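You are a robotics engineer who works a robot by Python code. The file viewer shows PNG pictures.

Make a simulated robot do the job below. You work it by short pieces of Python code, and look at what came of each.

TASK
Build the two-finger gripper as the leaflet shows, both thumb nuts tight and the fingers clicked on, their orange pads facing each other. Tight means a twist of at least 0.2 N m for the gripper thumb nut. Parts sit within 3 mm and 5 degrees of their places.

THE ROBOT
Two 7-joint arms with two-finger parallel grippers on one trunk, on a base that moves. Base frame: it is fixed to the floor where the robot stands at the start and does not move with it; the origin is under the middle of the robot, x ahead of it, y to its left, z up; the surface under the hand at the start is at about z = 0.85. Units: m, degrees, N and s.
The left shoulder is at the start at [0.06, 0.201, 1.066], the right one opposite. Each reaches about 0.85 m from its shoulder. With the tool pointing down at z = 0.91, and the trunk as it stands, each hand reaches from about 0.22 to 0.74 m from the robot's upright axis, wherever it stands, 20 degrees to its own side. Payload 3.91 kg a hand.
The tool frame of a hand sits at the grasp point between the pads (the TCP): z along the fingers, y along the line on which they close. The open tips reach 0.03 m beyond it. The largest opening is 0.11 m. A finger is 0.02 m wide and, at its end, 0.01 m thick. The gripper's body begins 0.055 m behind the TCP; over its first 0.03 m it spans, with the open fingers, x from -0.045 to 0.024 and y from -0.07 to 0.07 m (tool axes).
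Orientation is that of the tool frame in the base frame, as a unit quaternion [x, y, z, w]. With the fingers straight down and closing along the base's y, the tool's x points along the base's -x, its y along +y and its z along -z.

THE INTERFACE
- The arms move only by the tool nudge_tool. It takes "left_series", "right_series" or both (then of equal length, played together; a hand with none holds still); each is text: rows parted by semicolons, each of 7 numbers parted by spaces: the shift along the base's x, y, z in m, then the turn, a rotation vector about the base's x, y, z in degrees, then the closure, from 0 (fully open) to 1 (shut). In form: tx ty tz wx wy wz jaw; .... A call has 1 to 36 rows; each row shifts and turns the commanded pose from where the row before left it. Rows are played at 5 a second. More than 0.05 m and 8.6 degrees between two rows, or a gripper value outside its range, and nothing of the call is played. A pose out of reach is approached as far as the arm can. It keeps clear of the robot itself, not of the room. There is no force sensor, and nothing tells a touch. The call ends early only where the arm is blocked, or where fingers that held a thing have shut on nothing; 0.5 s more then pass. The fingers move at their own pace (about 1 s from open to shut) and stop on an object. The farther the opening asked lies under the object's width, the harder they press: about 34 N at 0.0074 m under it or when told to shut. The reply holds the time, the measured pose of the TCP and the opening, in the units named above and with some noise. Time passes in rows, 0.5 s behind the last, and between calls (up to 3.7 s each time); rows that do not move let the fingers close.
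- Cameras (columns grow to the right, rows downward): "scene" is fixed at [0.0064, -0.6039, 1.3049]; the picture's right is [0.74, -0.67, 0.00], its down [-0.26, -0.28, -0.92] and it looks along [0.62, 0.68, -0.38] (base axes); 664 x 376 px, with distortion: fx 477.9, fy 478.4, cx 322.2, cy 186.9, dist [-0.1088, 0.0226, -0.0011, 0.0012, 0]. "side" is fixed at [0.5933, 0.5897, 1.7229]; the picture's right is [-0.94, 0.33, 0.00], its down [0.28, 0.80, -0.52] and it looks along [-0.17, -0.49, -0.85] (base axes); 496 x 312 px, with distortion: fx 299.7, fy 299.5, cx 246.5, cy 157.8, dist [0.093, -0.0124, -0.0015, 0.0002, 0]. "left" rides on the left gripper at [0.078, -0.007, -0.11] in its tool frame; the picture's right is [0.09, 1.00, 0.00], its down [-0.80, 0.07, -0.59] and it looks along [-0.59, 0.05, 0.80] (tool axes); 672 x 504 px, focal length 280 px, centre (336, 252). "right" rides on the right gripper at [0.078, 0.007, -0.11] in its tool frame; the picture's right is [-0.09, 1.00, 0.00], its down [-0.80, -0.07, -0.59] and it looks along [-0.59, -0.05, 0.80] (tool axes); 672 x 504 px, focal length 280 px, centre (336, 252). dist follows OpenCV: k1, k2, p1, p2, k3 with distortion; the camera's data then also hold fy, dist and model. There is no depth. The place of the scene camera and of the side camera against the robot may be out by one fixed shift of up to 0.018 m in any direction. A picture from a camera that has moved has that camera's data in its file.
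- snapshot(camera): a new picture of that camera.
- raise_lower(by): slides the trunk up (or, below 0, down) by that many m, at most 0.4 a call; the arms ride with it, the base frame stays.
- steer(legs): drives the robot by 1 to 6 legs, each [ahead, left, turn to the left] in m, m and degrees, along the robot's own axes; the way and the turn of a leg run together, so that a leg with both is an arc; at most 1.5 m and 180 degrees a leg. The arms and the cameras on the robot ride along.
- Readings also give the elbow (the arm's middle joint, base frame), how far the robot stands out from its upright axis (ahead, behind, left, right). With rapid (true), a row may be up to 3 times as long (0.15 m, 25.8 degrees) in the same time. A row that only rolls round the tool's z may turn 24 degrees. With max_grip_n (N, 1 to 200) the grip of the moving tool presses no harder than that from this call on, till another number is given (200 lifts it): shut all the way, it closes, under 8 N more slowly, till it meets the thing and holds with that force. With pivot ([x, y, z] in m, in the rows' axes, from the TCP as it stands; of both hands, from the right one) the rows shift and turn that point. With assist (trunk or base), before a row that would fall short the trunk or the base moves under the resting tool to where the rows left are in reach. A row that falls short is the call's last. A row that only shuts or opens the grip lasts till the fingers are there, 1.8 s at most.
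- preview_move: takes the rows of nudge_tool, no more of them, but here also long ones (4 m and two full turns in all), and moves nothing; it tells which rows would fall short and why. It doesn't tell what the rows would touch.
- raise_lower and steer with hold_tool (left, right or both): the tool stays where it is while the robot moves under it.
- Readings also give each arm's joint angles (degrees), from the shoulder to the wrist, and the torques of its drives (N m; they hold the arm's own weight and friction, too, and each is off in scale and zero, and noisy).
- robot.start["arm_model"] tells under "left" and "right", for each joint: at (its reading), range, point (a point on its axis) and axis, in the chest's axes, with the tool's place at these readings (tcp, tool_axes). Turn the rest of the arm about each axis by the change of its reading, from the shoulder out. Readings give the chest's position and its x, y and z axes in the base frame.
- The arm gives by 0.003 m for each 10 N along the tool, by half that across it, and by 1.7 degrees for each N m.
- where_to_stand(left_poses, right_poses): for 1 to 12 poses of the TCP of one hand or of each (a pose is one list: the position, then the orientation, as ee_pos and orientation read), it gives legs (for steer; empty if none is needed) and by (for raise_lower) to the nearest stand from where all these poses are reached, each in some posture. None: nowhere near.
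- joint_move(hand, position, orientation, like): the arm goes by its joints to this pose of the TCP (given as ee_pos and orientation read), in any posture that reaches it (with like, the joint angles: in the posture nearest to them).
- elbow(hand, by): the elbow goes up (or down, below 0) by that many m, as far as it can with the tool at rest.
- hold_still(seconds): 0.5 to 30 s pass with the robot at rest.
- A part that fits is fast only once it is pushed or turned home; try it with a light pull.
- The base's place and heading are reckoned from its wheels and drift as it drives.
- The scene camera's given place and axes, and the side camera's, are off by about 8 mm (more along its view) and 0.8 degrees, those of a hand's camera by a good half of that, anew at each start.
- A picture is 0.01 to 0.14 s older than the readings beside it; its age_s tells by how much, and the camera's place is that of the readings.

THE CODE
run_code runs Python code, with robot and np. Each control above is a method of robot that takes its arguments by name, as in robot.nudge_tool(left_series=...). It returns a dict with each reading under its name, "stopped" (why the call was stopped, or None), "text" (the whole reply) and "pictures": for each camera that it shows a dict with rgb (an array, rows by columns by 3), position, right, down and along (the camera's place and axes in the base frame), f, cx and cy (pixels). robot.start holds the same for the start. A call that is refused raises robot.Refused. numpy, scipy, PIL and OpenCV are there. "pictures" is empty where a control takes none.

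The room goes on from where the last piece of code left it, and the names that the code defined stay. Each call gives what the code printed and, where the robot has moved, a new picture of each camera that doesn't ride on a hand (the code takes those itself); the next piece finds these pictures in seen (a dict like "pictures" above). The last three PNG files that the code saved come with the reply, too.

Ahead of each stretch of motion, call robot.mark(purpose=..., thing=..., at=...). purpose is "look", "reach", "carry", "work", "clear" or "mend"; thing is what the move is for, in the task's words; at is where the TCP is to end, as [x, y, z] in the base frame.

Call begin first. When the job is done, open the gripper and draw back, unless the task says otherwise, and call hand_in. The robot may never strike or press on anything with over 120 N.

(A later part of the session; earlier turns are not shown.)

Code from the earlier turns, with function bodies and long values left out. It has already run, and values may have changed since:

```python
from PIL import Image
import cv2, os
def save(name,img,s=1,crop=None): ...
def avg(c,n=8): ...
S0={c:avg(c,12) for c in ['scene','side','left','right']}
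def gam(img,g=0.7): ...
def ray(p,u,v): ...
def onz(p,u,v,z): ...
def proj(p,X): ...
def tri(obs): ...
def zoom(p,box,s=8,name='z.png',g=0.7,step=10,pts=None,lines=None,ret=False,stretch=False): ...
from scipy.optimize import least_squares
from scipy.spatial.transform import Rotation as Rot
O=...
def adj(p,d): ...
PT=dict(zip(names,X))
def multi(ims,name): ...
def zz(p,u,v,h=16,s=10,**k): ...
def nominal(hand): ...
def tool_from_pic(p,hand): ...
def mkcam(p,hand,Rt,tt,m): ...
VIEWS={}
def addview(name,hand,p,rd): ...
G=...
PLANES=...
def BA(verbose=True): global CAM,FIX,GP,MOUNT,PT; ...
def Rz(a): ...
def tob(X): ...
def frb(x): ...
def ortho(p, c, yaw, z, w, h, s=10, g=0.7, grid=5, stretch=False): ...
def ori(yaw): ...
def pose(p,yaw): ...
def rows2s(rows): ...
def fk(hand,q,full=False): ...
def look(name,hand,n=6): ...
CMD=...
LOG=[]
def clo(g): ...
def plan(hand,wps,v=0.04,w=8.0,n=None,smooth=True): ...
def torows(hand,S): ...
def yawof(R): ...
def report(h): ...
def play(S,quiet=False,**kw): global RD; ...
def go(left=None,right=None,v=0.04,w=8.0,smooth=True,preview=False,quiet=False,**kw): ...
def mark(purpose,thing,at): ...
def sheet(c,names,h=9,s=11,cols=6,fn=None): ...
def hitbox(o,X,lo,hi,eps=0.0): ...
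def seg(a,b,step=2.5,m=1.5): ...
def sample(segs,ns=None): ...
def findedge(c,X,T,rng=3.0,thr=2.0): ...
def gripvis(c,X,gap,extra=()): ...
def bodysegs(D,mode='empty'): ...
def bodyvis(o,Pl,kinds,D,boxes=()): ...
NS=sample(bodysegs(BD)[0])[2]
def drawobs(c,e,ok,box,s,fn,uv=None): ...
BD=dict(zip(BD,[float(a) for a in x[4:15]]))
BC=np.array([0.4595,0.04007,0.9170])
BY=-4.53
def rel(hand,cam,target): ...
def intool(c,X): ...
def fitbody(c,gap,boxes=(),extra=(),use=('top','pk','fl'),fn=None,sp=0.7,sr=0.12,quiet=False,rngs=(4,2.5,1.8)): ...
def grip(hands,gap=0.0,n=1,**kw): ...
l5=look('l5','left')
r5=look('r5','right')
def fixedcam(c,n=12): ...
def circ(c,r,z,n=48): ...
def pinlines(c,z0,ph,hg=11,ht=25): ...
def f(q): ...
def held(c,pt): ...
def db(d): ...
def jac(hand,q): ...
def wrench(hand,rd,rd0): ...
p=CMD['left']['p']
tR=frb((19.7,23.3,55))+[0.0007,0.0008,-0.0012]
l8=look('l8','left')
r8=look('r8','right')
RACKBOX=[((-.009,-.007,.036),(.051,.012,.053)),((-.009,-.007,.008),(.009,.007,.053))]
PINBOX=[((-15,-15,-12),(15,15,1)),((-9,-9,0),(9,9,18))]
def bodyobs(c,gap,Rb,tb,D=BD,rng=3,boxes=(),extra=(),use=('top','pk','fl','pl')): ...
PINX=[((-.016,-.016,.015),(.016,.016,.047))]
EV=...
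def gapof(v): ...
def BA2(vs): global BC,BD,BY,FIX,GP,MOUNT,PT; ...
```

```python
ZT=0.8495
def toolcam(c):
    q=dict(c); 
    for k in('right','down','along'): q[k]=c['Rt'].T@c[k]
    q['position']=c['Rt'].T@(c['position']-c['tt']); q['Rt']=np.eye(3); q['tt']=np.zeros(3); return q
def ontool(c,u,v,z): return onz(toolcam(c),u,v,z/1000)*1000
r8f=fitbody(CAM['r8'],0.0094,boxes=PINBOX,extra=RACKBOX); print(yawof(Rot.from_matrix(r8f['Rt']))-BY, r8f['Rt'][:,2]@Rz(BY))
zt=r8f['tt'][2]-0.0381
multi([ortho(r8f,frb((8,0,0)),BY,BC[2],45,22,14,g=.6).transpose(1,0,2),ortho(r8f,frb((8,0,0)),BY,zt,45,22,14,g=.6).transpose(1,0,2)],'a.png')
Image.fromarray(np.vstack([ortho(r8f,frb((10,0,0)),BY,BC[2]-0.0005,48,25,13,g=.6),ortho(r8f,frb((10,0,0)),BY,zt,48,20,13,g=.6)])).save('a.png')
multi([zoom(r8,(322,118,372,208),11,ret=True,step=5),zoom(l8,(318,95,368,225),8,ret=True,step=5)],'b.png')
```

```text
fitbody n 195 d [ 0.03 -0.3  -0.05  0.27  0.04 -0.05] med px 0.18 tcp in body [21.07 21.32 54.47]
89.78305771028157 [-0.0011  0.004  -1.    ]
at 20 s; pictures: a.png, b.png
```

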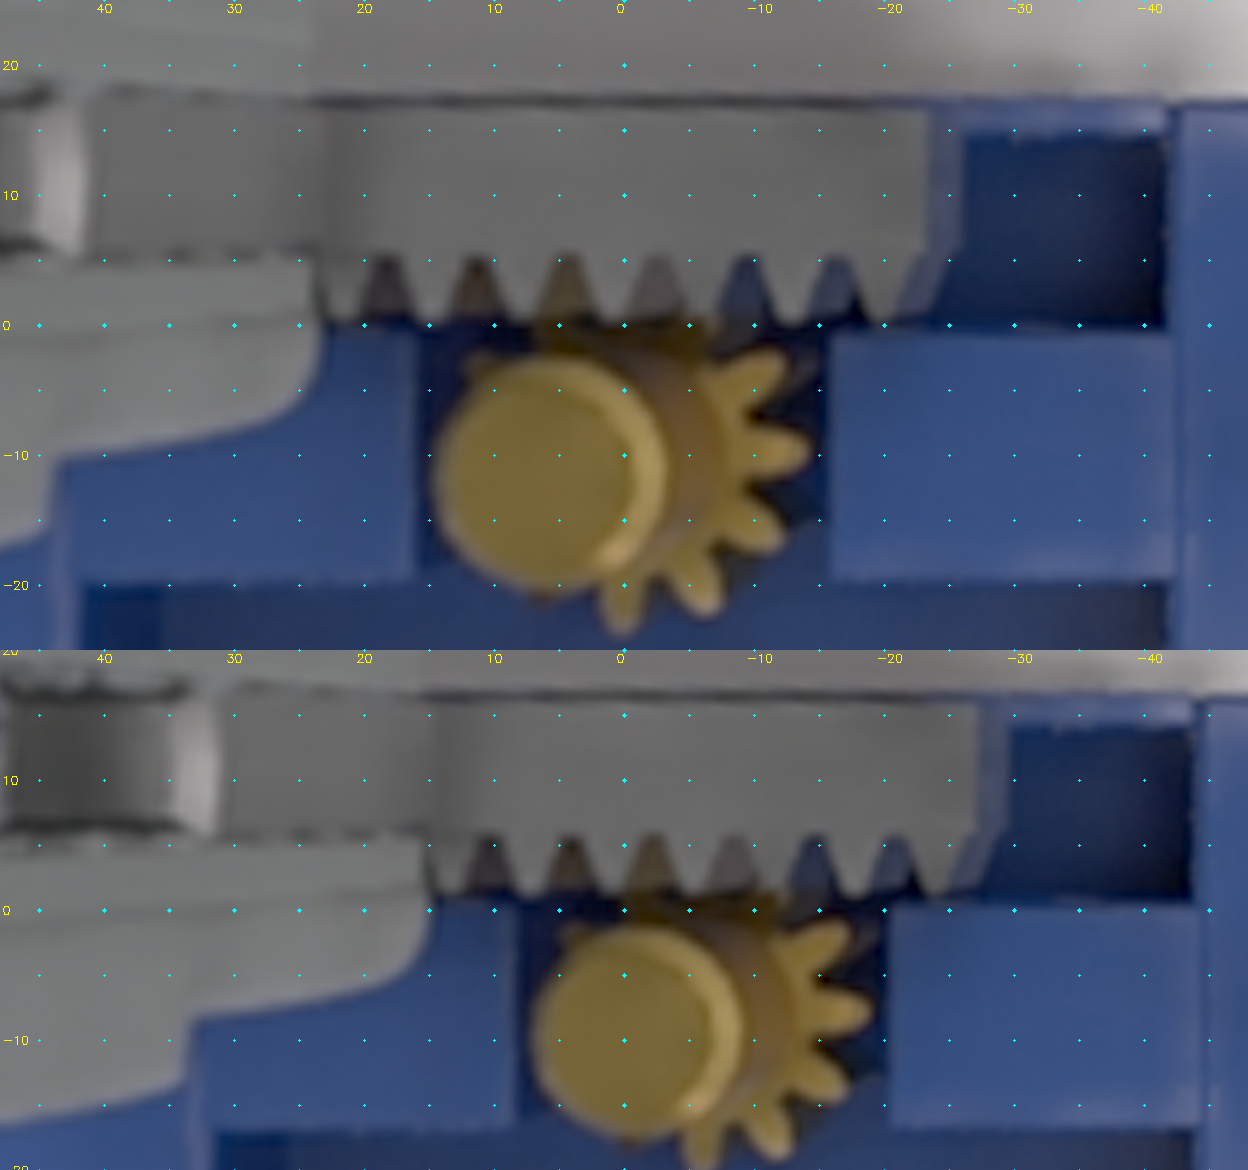

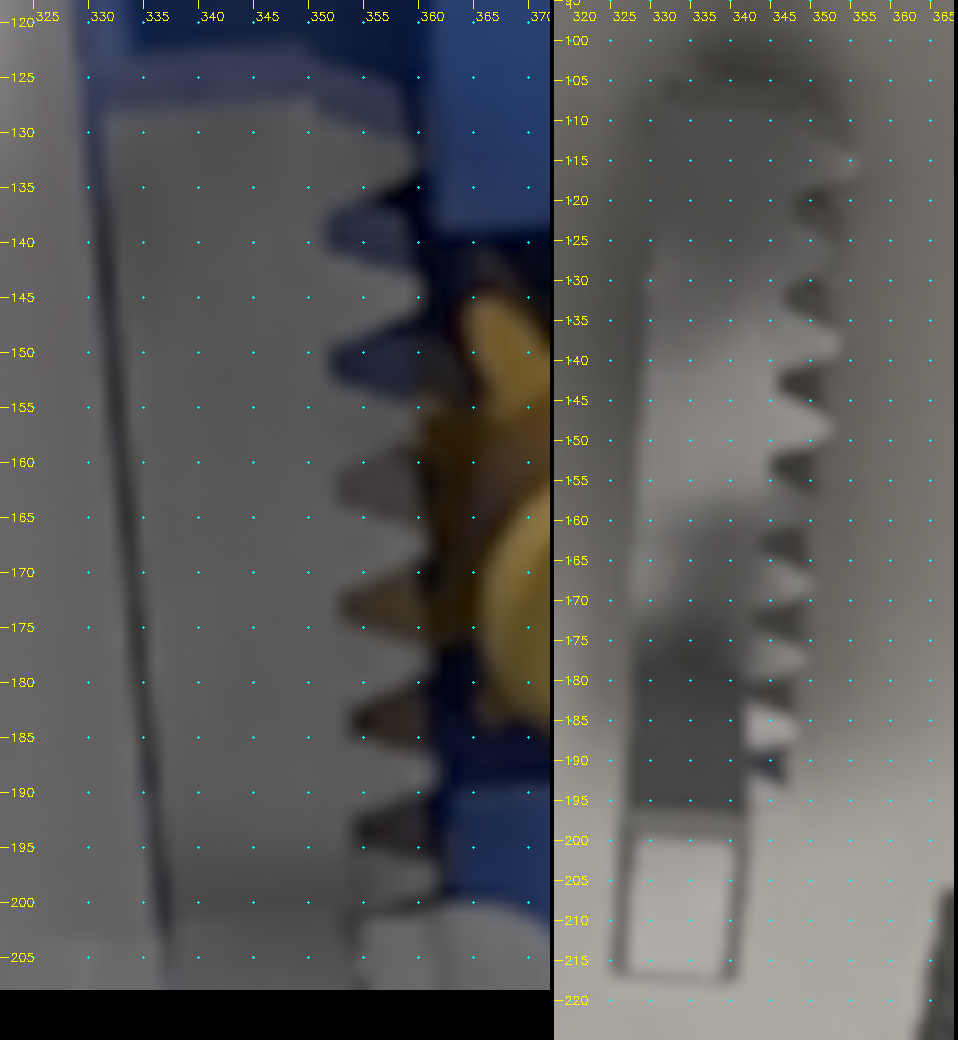

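```python
c=CAM['l8']
T=np.array([onz(c,*uv,ZT+0.0115) for uv in[(356,115.3),(353.9,138),(352.7,148.5),(350.3,167.8),(349.5,177.4),(348.3,186.2)]])
d=np.linalg.svd(T-T.mean(0))[2][0]; d*=np.sign(d[0]); yB=np.degrees(np.arctan2(d[1],d[0]))-180
pB=onz(c,333.7,208.2,0.8885); print(yB,pB,intool(c,T),yawof(Rot.from_matrix(c['Rt'])))
RA_T=intool(r8f,frb((18.6,-2.2,54.47-49.6))); print(RA_T)
mark('carry','first rack into the far channel (the left hand reaches for the second rack)',frb((19.7,23.6,37.6)))
go(right=[(CMD['right']['p']+db((-1.3,2.3,-3.3)),None,None)],left=[(rel('left',c,(pB[0],pB[1],0.8985)),-137+yB-yawof(Rot.from_matrix(c['Rt'])),0.024)],v=0.012)
r9=look('r9','right'); l9=look('l9','left')
r9f=fitbody(r9,0.0094,boxes=PINBOX,extra=RACKBOX); print(held(r9f,RA_T),yawof(Rot.from_matrix(r9f['Rt']))-BY)
multi([zoom(r9,(310,80,430,230),6,ret=True),zoom(l9,(290,110,390,270),6,ret=True)],'b.png')
```

```text
-136.43707034384352 [0.6946 0.2089 0.8885] [[43.4382  8.6306 76.8853]
 [30.8681  8.9208 76.8971]
 [24.6431  8.9234 76.9034]
 [12.4568  8.8037 76.9161]
 [ 6.0315  8.9985 76.9219]
 [-0.127   8.8725 76.9286]] -136.7003908085222
[23.7256  2.3215 49.5078]
left cmd [0.6952 0.2092 0.8985] yaw -136.7 err mm [ 0.1 -1.   0.1] deg [-0.26  0.02 -0.09] gap 0.0244 
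   q [9.9, 61.2, 23.9, 55.9, -43.2, 72.0, -118.0] tau [-6.36, -18.94, 3.76, -4.63, -0.02, -0.12, 0.08] chest z 1.0666
right cmd [0.4806 0.0649 0.9675] yaw 85.5 err mm [ 0.3 -0.9  0.1] deg [-0.08  0.08 -0.09] gap 0.0094 
   q [-26.0, 47.1, 18.6, 90.5, -32.9, 62.5, -24.6] tau [-3.96, -13.7, 2.97, -4.87, 0.18, 0.23, -0.05] chest z 1.0666
r9 pic [0.4792 0.0637 0.9694] read [0.4809 0.064  0.9676] dR [-0.0102  0.0422  0.035 ]
l9 pic [0.6937 0.2097 0.8986] read [0.6953 0.2082 0.8986] dR [-0.0408  0.0663  0.1056]
fitbody n 186 d [-0.02  0.4  -1.65 -0.42  0.13  0.07] med px 0.20 tcp in body [19.27 25.82 49.22]
[16.7838  1.64   -0.0605] 90.00759628090056
at 21 s; pictures: scene, side, b.png
```

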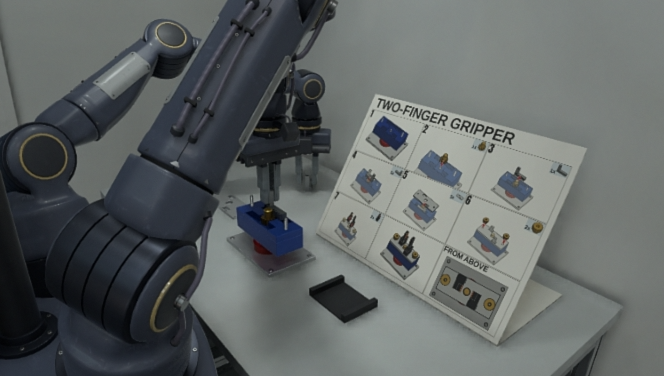

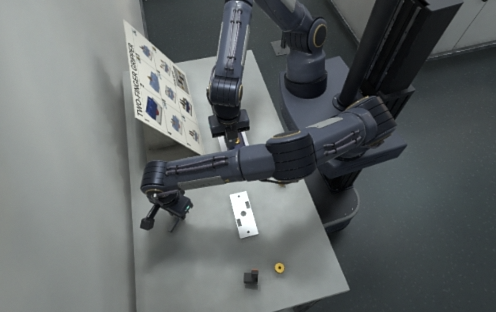

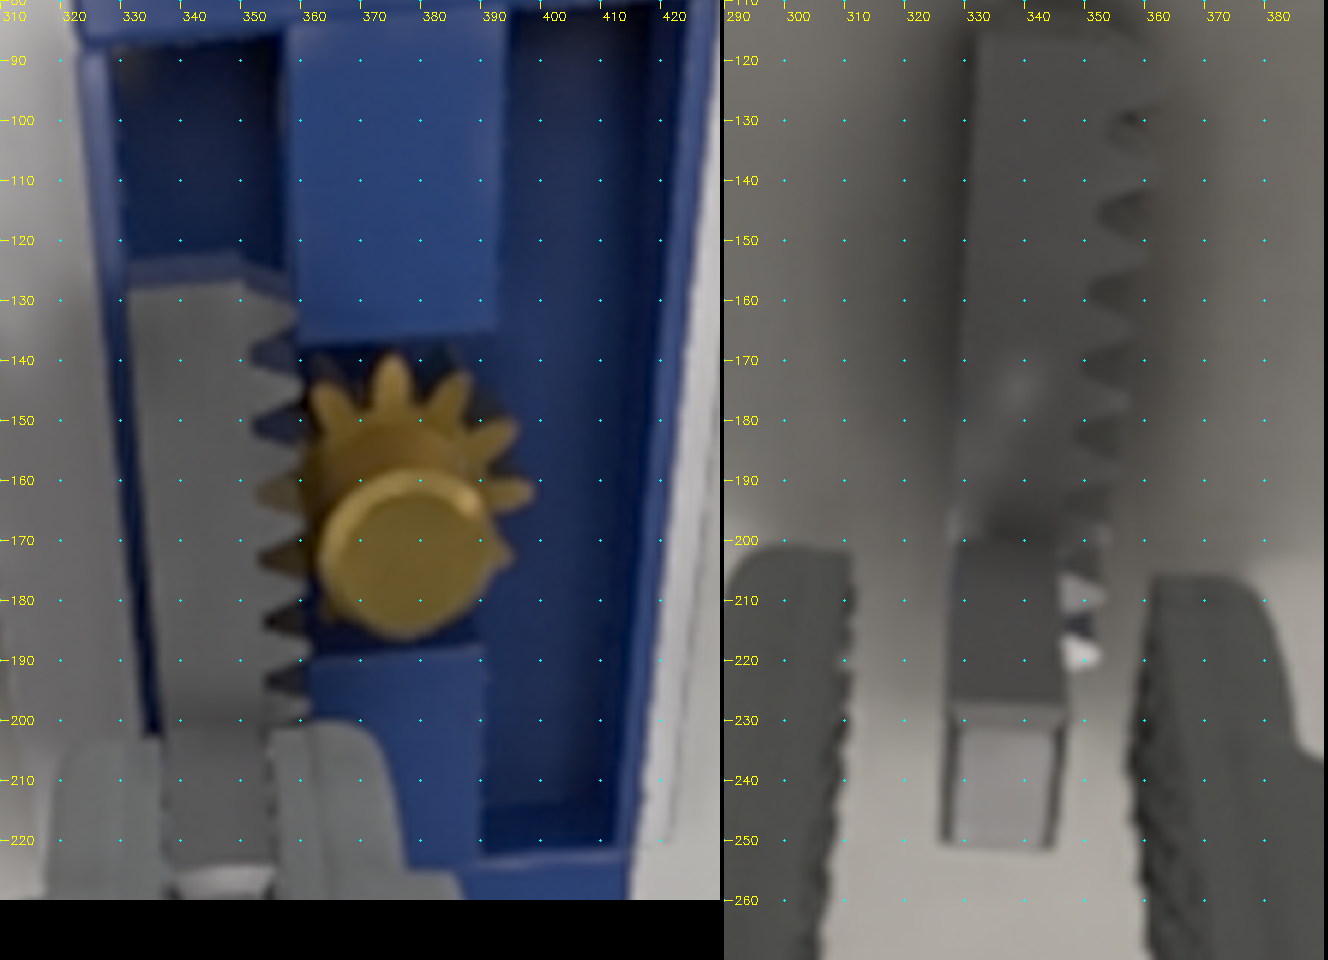

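```python
for v in('r8','r9'):
  for sr in(0.03,0.12,1):
    c=fitbody(CAM[v],0.0094,boxes=PINBOX,extra=RACKBOX,sr=sr,fn='b.png'); print(v,held(c,RA_T))
r9f=fitbody(r9,0.0094,boxes=PINBOX,extra=RACKBOX,sr=0.04)
zt=r9f['tt'][2]-0.0381
Image.fromarray(np.vstack([ortho(r9f,frb((0,0,0)),BY,BC[2],75,32,9,g=.6),ortho(r9f,frb((0,0,0)),BY,zt,75,32,9,g=.6)])).save('a.png')
```

```text
fitbody n 194 d [-0.02 -0.01 -0.07  0.01  0.   -0.01] med px 0.18 tcp in body [20.99 21.61 54.45]
r8 [18.5969 -2.1357  4.9562]
fitbody n 195 d [ 0.03 -0.3  -0.05  0.27  0.04 -0.05] med px 0.18 tcp in body [21.07 21.32 54.47]
r8 [18.6  -2.2   4.87]
fitbody n 196 d [ 0.4  -0.54 -0.23  0.49  0.41 -0.08] med px 0.17 tcp in body [21.46 21.11 54.28]
r8 [18.6494 -2.2425  4.6259]
fitbody n 187 d [-0.09 -0.06 -1.39 -0.01  0.01  0.  ] med px 0.26 tcp in body [19.23 25.35 49.48]
r9 [16.7994  1.5398  0.0199]
fitbody n 186 d [-0.02  0.4  -1.65 -0.42  0.13  0.07] med px 0.20 tcp in body [19.27 25.82 49.22]
r9 [16.7838  1.64   -0.0605]
fitbody n 185 d [ 0.57  0.66 -2.1  -0.61  0.79  0.11] med px 0.20 tcp in body [19.83 26.13 48.77]
r9 [16.8161  1.7394 -0.3777]
fitbody n 187 d [-0.09 -0.04 -1.41 -0.03  0.01  0.01] med px 0.22 tcp in body [19.23 25.38 49.46]
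at 21 s; pictures: b.png, a.png
```

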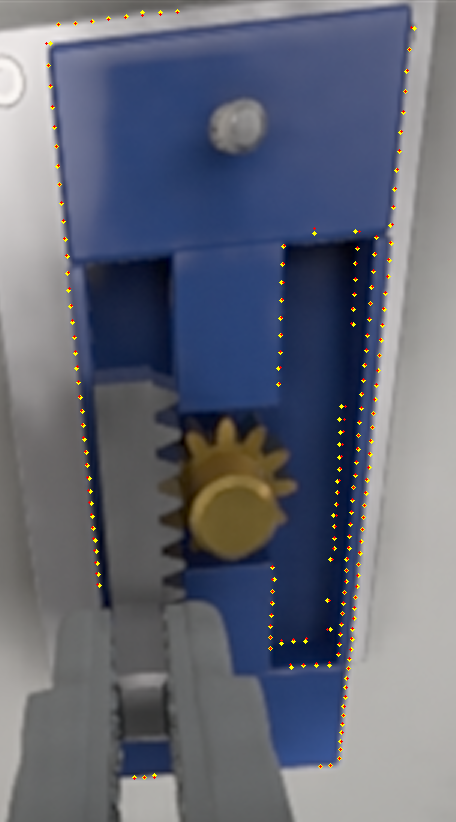

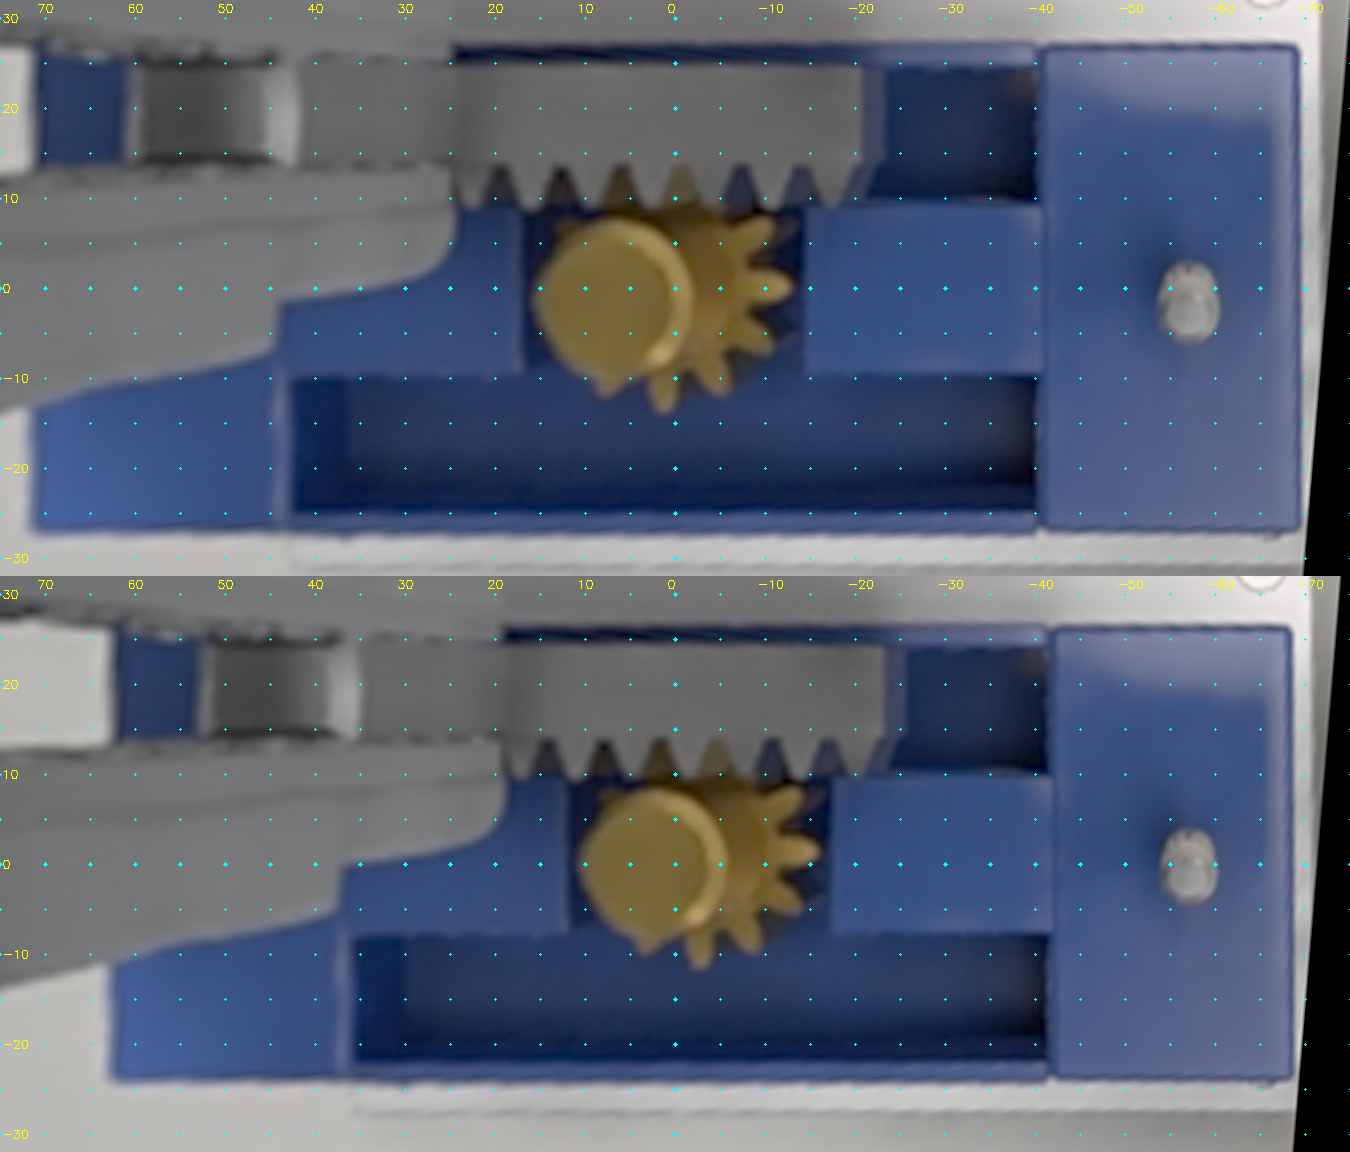

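```python
def movecam(c,d):
    q=dict(c); R=Rot.from_rotvec(np.radians(d[3:])).as_matrix(); q['tt']=c['tt']+np.array(d[:3])/1000; q['Rt']=R@c['Rt']
    q['position']=q['tt']+R@(c['position']-c['tt'])
    for k in('right','down','along'): q[k]=R@c[k]
    return q
def coarse(c,X,T,span=3.0):
    uv=proj(c,X); t=proj(c,X+T*1e-4)-uv; t/=np.linalg.norm(t,axis=1)[:,None]; n=np.c_[-t[:,1],t[:,0]]
    im=cv2.GaussianBlur(c['f32'].astype(np.float32),(0,0),0.7); gx=cv2.Sobel(im,-1,1,0)/8; gy=cv2.Sobel(im,-1,0,1)/8
    g=np.arange(-span,span+.01,0.4); Dd=np.stack(np.meshgrid(g,g,g),-1).reshape(-1,3)
    U=proj(c,X[None]-Dd[:,None]/1000).astype(np.float32)
    a=cv2.remap(gx,U[...,0],U[...,1],cv2.INTER_LINEAR)*n[None,:,0,None]+cv2.remap(gy,U[...,0],U[...,1],cv2.INTER_LINEAR)*n[None,:,1,None]
    return Dd[np.log1p(np.linalg.norm(a,axis=2)).sum(1).argmax()]
def fitbody(c,gap,boxes=(),extra=(),use=('top','pk','fl'),fn=None,sp=0.9,sr=0.08,quiet=False,rngs=(2,1.6)):
    Rb=Rz(BY); S,kind=bodysegs(BD); Pl,Tl,N=sample(S,NS); kinds=np.repeat(kind,N); X=Pl@Rb.T/1000+BC
    v=bodyvis(tob(c['position']),Pl,kinds,BD,boxes)&gripvis(c,X,gap,extra)&np.isin(kinds,use)
    d=np.r_[coarse(c,X[v],Tl[v]@Rb.T),0,0,0]
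    for rng in rngs:
        e,n,ok=bodyobs(movecam(c,d),gap,Rb,BC,BD,rng,boxes,extra,use)
        s=least_squares(lambda d:np.r_[((proj(movecam(c,d),X)-e)*n).sum(1)[ok]/0.6,d[:3]/sp,d[3:]/sr],d,loss='soft_l1',f_scale=0.7); d=s.x
    q=movecam(c,d)
    if not quiet: print('fitbody n',ok.sum(),'of',v.sum(),'d',np.round(d,2),'med px %.2f'%(np.median(np.abs(s.fun[:-6]))*.6),'tcp in body',np.round(tob(q['tt']),2),'yaw %.2f'%(yawof(Rot.from_matrix(q['Rt']))-BY))
    if fn:
        uv=proj(q,X); lo=np.maximum(uv[ok].min(0)-15,0).astype(int); hi=np.minimum(uv[ok].max(0)+15,(672,504)).astype(int)
        drawobs(c,e,ok,np.r_[lo,hi],int(min(1400/(hi-lo)[0],1000/(hi-lo)[1])),fn,uv)
    return q
r8f=fitbody(CAM['r8'],0.0094,boxes=PINBOX,extra=RACKBOX); print(held(r8f,RA_T))
r9f=fitbody(r9,0.0094,boxes=PINBOX,extra=RACKBOX,fn='b.png'); print(held(r9f,RA_T))
zt=r9f['tt'][2]-0.0381
Image.fromarray(np.vstack([ortho(r9f,frb((0,0,0)),BY,BC[2],75,32,9,g=.6),ortho(r9f,frb((0,0,0)),BY,zt,75,32,9,g=.6)])).save('a.png')
print(ontool(l9,336.2,241.3,10.3))
```

```text
fitbody n 196 of 227 d [-0.   -0.17 -0.05  0.16  0.01 -0.04] med px 0.14 tcp in body [21.02 21.44 54.47] yaw 89.80
[18.5972 -2.1721  4.91  ]
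fitbody n 211 of 252 d [-0.01 -1.97 -0.44  0.13  0.01 -0.1 ] med px 0.13 tcp in body [19.46 23.46 50.42] yaw 89.84
[16.9717 -0.2233  0.9045]
[-0.2635  0.6156 10.3   ]
at 21 s; pictures: b.png, a.png
```

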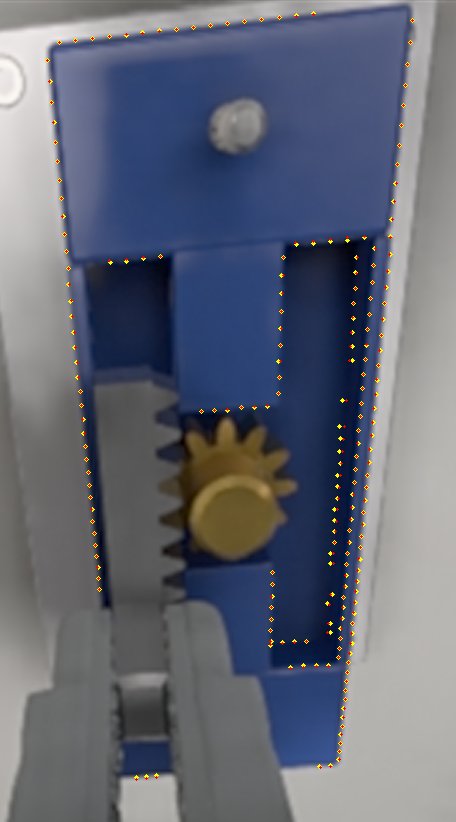

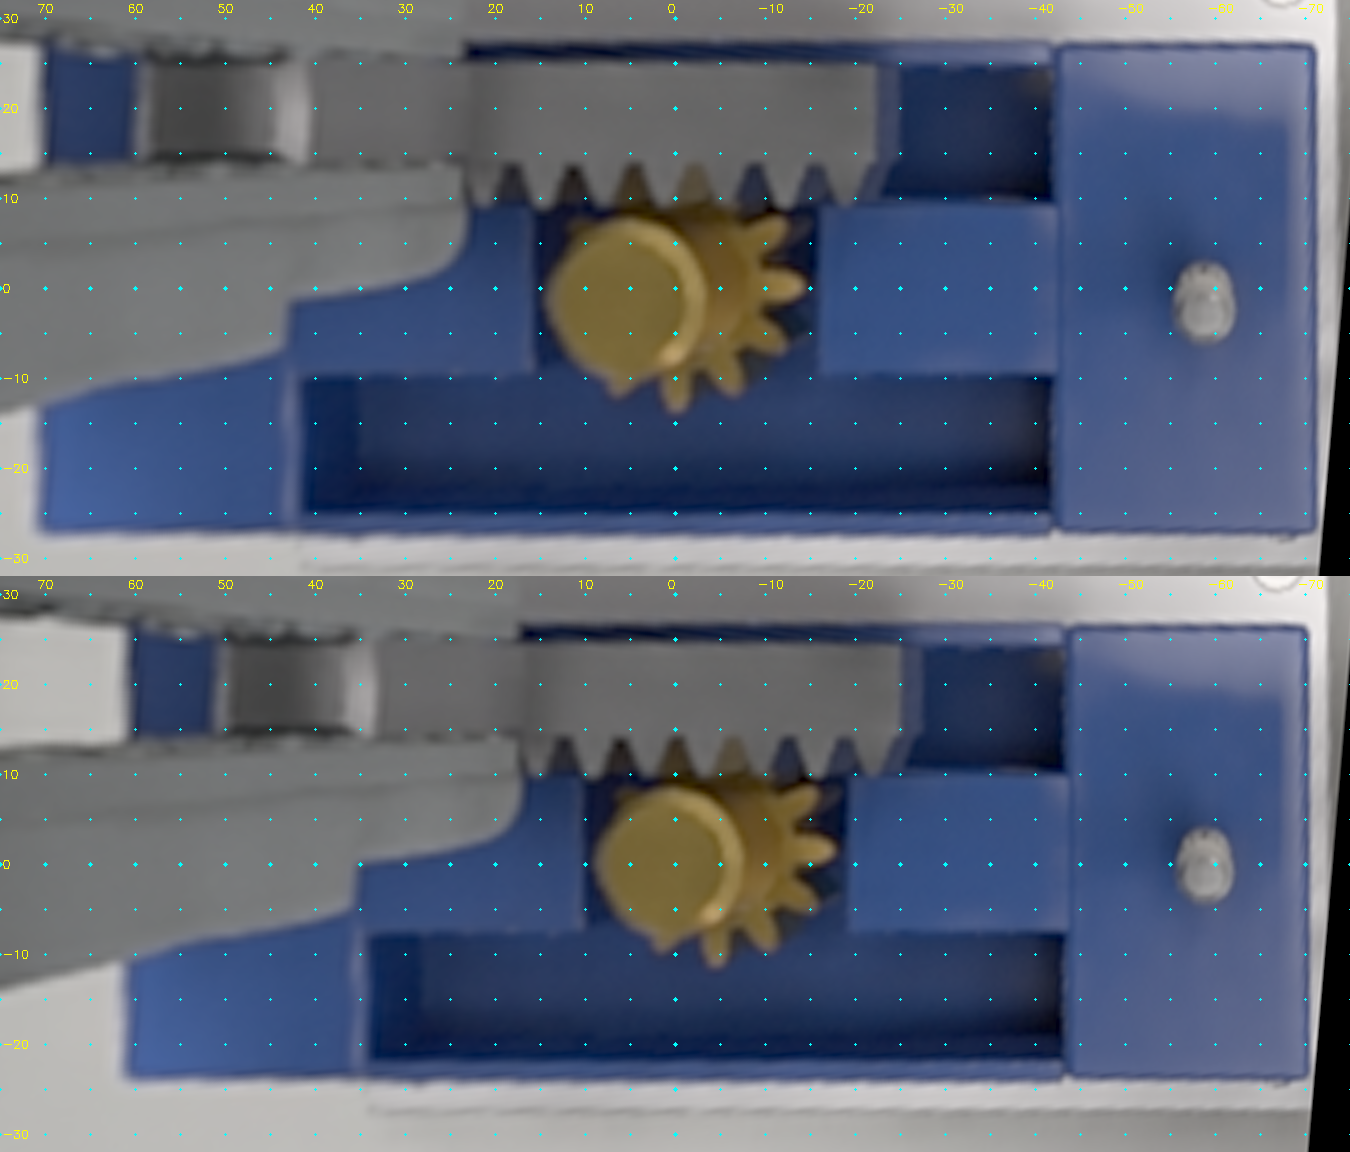

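```python
p=CMD['right']['p']
go(right=[(p+db((0.35,0.3,-0.3)),None,None),(p+db((0.35,0.3,-13.6)),None,None)],left=[(None,None,0.0)],v=0.002)
print('force',wrench('right',LOG[-1]['rd'],LOG[-2]['rd']))
r10=look('r10','right'); l10=look('l10','left')
r10f=fitbody(r10,0.0094,boxes=PINBOX,extra=RACKBOX); print(held(r10f,RA_T))
multi([zoom(r10,(310,90,430,250),6,ret=True),zoom(l10,(290,110,390,270),6,ret=True)],'b.png')
```

```text
left cmd [0.6952 0.2092 0.8985] yaw -136.7 err mm [ 0.4 -1.1  0.4] deg [-0.19  0.17  0.17] gap 0.0092 
   q [9.8, 61.3, 23.8, 55.6, -43.2, 72.2, -118.0] tau [-6.61, -18.19, 4.16, -5.03, 0.12, -0.12, -0.01] chest z 1.0666
right cmd [0.4809 0.0652 0.9539] yaw 85.5 err mm [-1.1 -2.8  2.6] deg [-0.16  0.17 -0.09] gap 0.0094 
   q [-25.8, 48.3, 18.2, 90.9, -33.4, 61.0, -24.4] tau [-3.91, -11.14, 2.03, -5.14, -0.19, -0.37, -0.09] chest z 1.0666
force [-3.59 -2.99  6.04  0.27 -0.08 -0.04]
r10 pic [0.4801 0.0621 0.9568] read [0.4798 0.0624 0.9565] dR [-0.0384  0.1251 -0.0328]
l10 pic [0.6941 0.2095 0.8989] read [0.6956 0.2081 0.8989] dR [ 0.0259 -0.0501 -0.0715]
fitbody n 190 of 242 d [ 0.6  -0.26 -0.29  0.26  0.   -0.08] med px 0.17 tcp in body [19.95 23.6  38.73] yaw 89.83
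[ 17.3485  -0.0632 -10.7928]
at 23 s; pictures: scene, side, b.png
```

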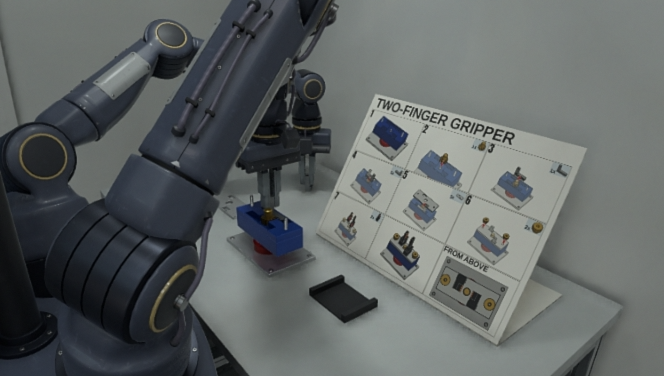

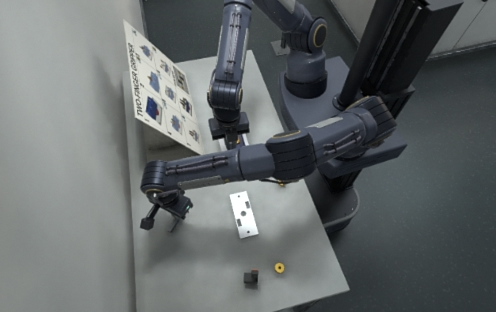

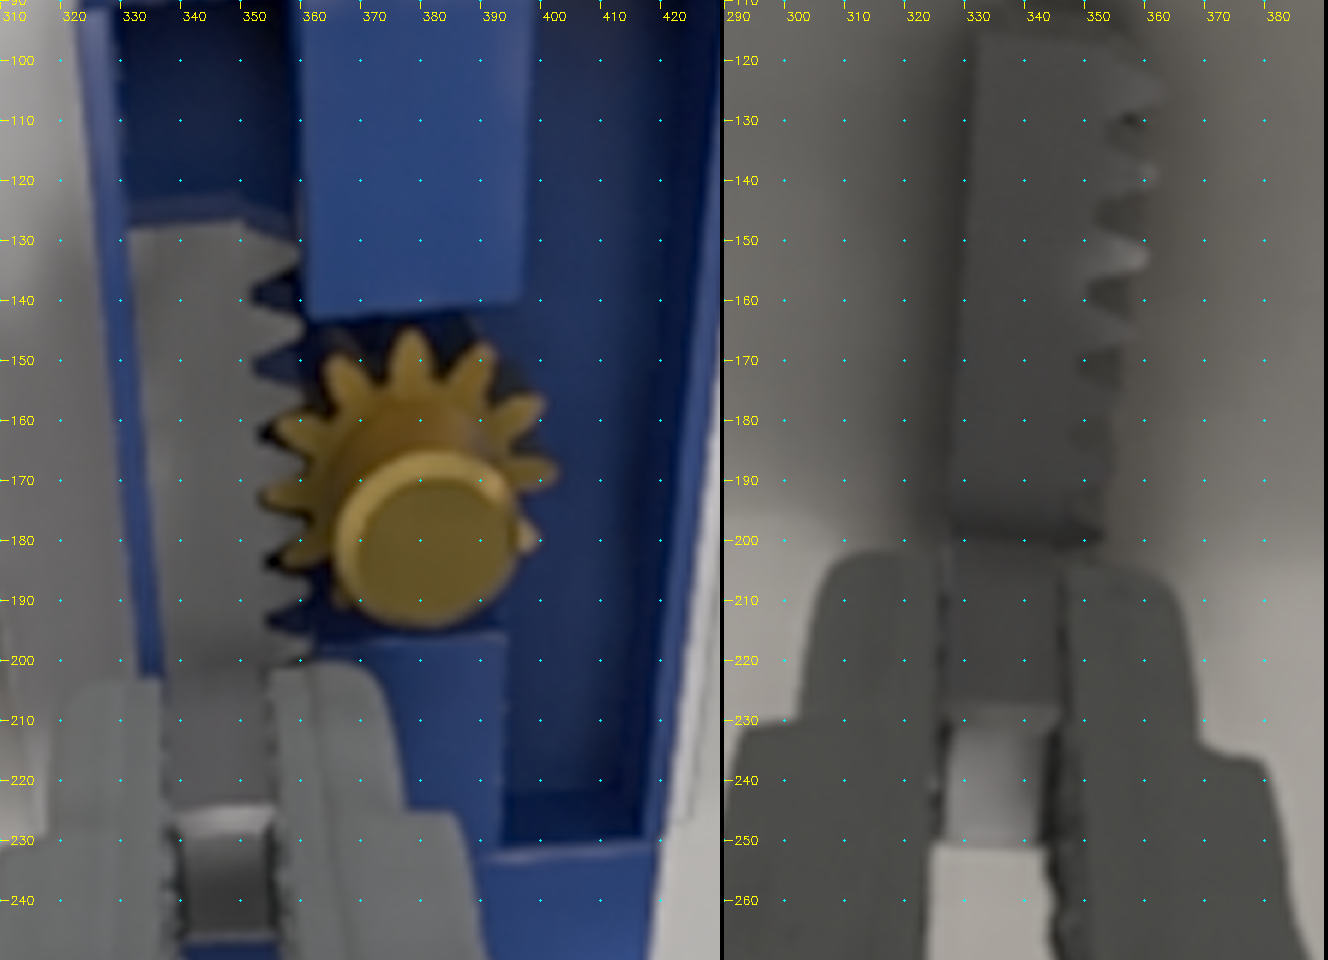

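```python
mark('clear','first rack',(0.42,-0.25,1.07))
p=CMD['right']['p']
play({'right':[[p+[0,0,0.001],CMD['right']['R'],clo(0.019)]]*3},quiet=True)
tL=frb((-19.7,-23.7,54))+[0.0005,0.0003,-0.001]
mark('carry','second rack to the near channel (the right hand draws back)',frb((-19.7,-23.7,54)))
pl=CMD['left']['p']
go(right=[(p+[0,0,0.04],85.47,0.019),((0.46,-0.06,1.03),66,0.03),((0.42,-0.25,1.07),24,0.04)],
   left=[(pl+[0,0,0.05],None,None),((0.62,0.19,1.0),-125,None),(tL+[0.03,0.04,0.036],-98,None),(tL+[0,0,0.03],BY-90,None),(tL,BY-90,None)])
l11=look('l11','left'); r11=look('r11','right')
RAbox=[((9,-27,-12),(25.5,32,0.6)),((14,16,0),(26,32,29))]
l11f=fitbody(l11,0.0094,boxes=PINBOX+RAbox,extra=RACKBOX,fn='b.png')
zt=l11f['tt'][2]-0.0381
Image.fromarray(np.vstack([ortho(l11f,frb((0,0,0)),BY,BC[2],55,29,12,g=.6),ortho(l11f,frb((-15,0,0)),BY,zt,55,17,12,g=.6)])).save('a.png')
zoom(r11,(0,0,672,330),2,'c.png',step=0)
```

```text
left cmd [0.4378 0.0183 0.9706] yaw -94.5 err mm [-0.5 -2.   2.4] deg [0.33 0.15 0.08] gap 0.0092 
   q [-15.9, 34.9, 23.2, 107.7, -35.1, 58.2, -34.0] tau [-4.05, -11.41, 3.43, -4.97, 0.04, 0.04, 0.02] chest z 1.0657
right cmd [ 0.42 -0.25  1.07] yaw 24.0 err mm [-1.5 -2.6  0.1] deg [ 0.18  0.27 -0.23] gap 0.0387 
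   q [-2.2, 2.2, 2.5, 110.8, -21.3, 70.2, -11.2] tau [-2.25, -4.91, 1.91, -5.41, 0.02, 0.15, -0.04] chest z 1.0657
l11 pic [0.4371 0.018  0.973 ] read [0.4373 0.0163 0.973 ] dR [-0.0922 -0.1355  0.0974]
r11 pic [ 0.4195 -0.2525  1.0712] read [ 0.4185 -0.2526  1.0701] dR [-0.0684 -0.0581  0.0629]
fitbody n 89 of 140 d [ 0.87  1.39  0.32  0.02 -0.   -0.03] med px 0.28 tcp in body [-18.94 -23.1   55.69] yaw -89.89
at 28 s; pictures: scene, side, b.png, a.png, c.png
```

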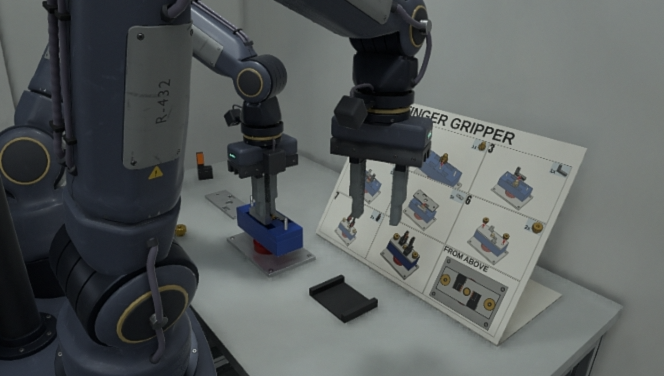

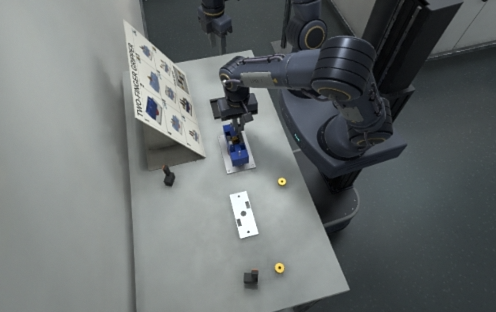

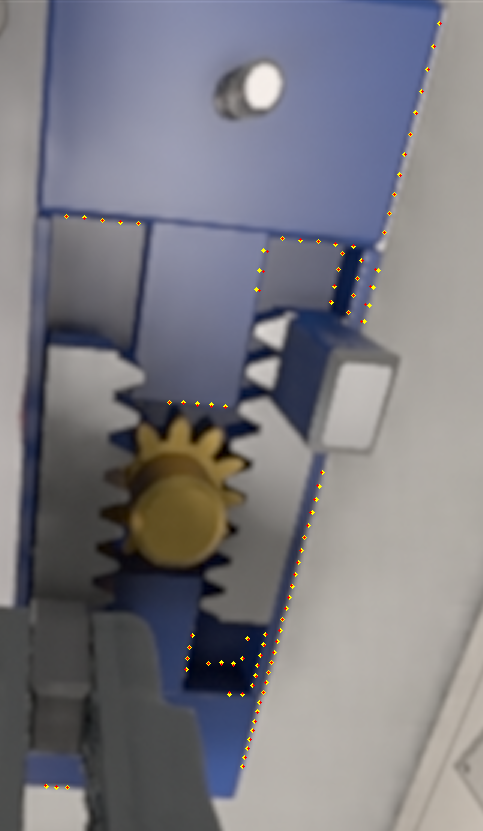

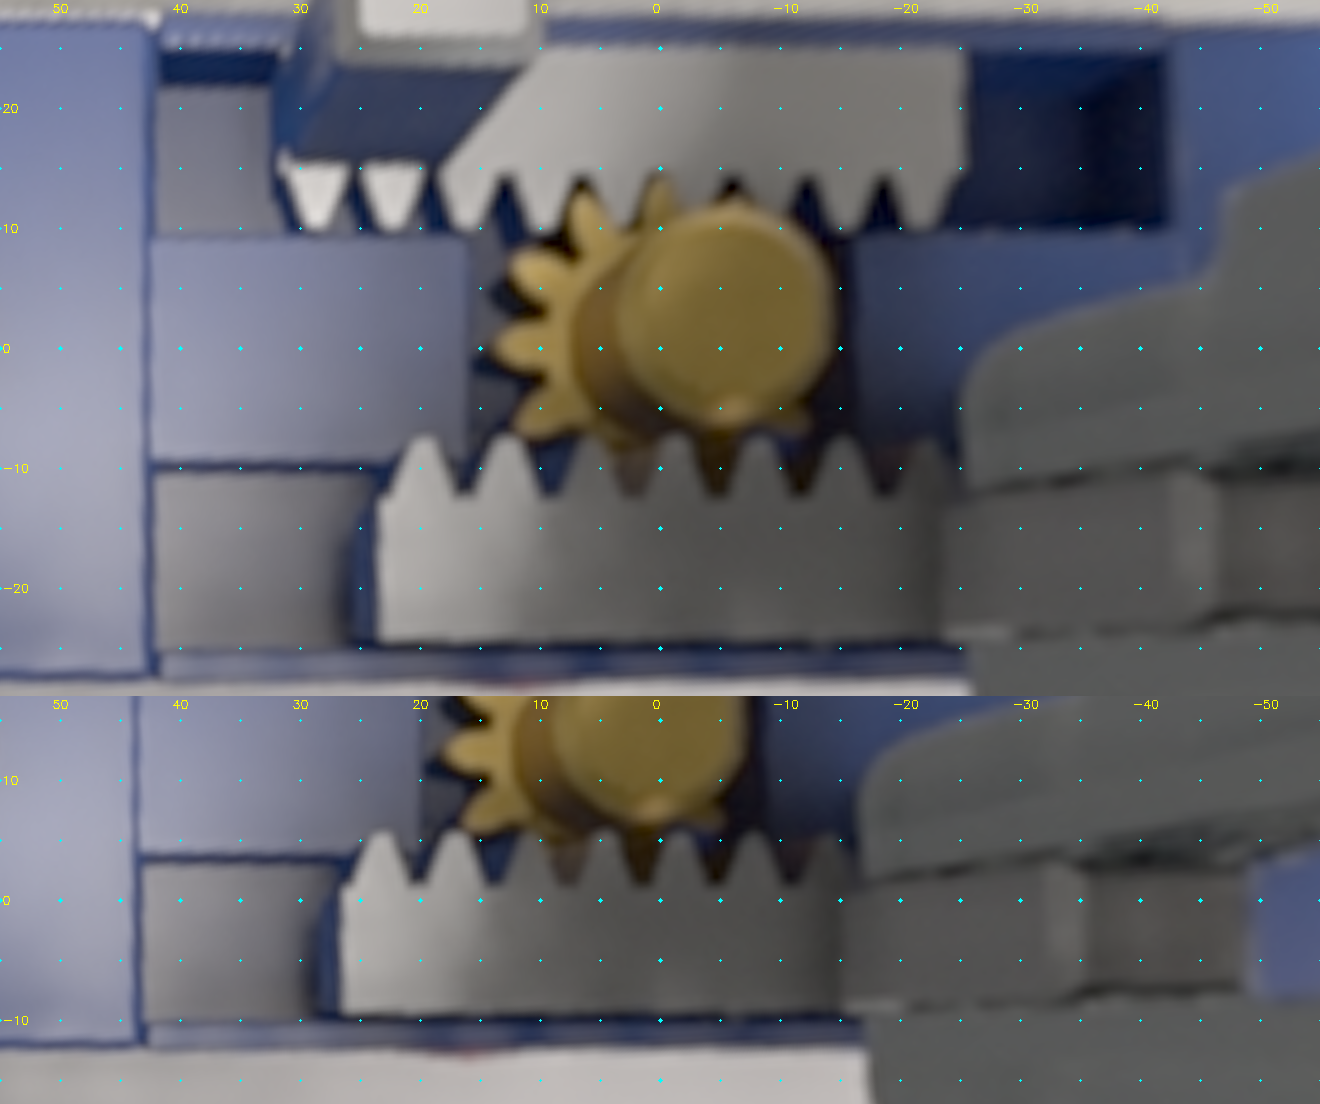

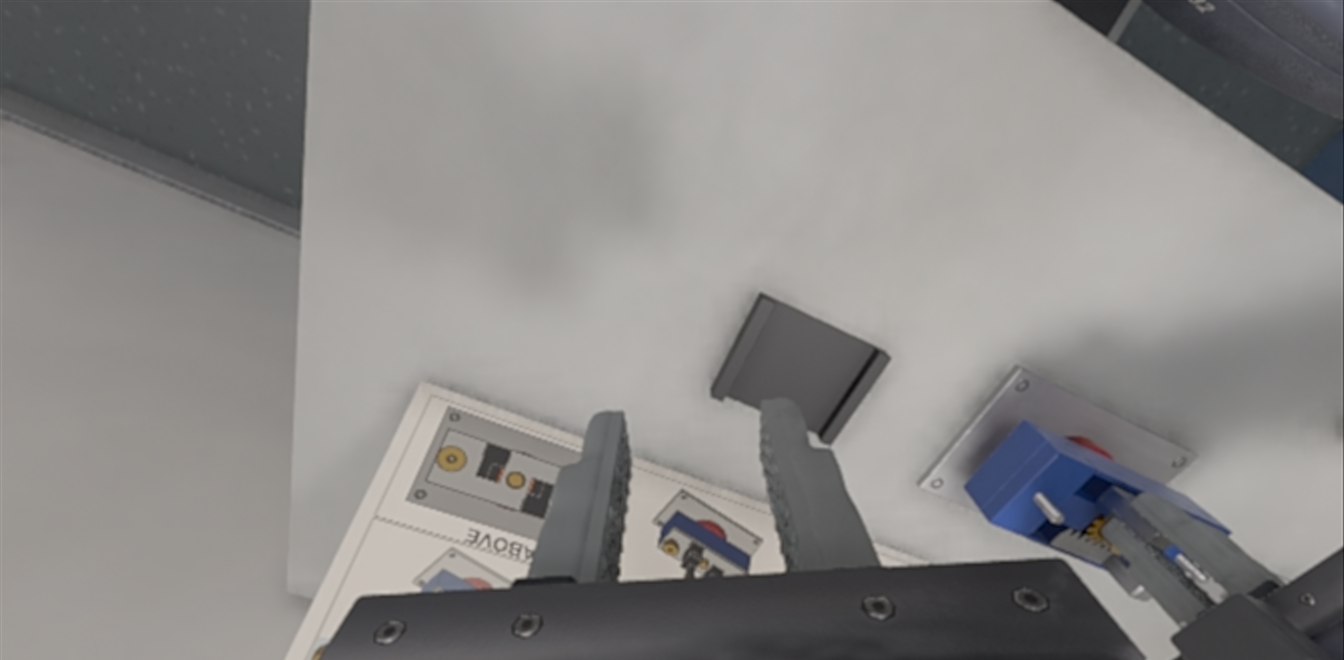

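```python
RB_T=intool(l11f,frb((-16.85,1.45,55.69-49.4))); print(RB_T)
go(left=[(CMD['left']['p']+db((-0.45,-1.55,-5.0)),BY-90.3,None)],v=0.003)
l12=look('l12','left')
l12f=fitbody(l12,0.0094,boxes=PINBOX+RAbox,extra=RACKBOX); print(held(l12f,RB_T))
zt=l12f['tt'][2]-0.0381
Image.fromarray(np.vstack([ortho(l12f,frb((0,0,0)),BY,BC[2],55,29,12,g=.6),ortho(l12f,frb((-15,0,0)),BY,zt,55,17,12,g=.6)])).save('a.png')
```

```text
[24.2967  2.224  49.5252]
left cmd [0.4372 0.0168 0.9656] yaw -94.8 err mm [-0.2  0.5  1.2] deg [0.25 0.23 0.22] gap 0.0092 
   q [-15.8, 35.7, 23.0, 108.0, -35.5, 57.3, -33.9] tau [-3.76, -11.99, 3.78, -5.88, -0.3, -0.44, -0.08] chest z 1.0657
l12 pic [0.4366 0.0168 0.9678] read [0.437  0.0173 0.9668] dR [-0.1415 -0.1181  0.1345]
fitbody n 83 of 138 d [ 1.1   0.77 -0.05  0.01 -0.01  0.05] med px 0.25 tcp in body [-19.09 -23.81  49.66] yaw -89.96
[-17.0361   0.6331   0.2025]
at 29 s; pictures: scene, side, a.png
```

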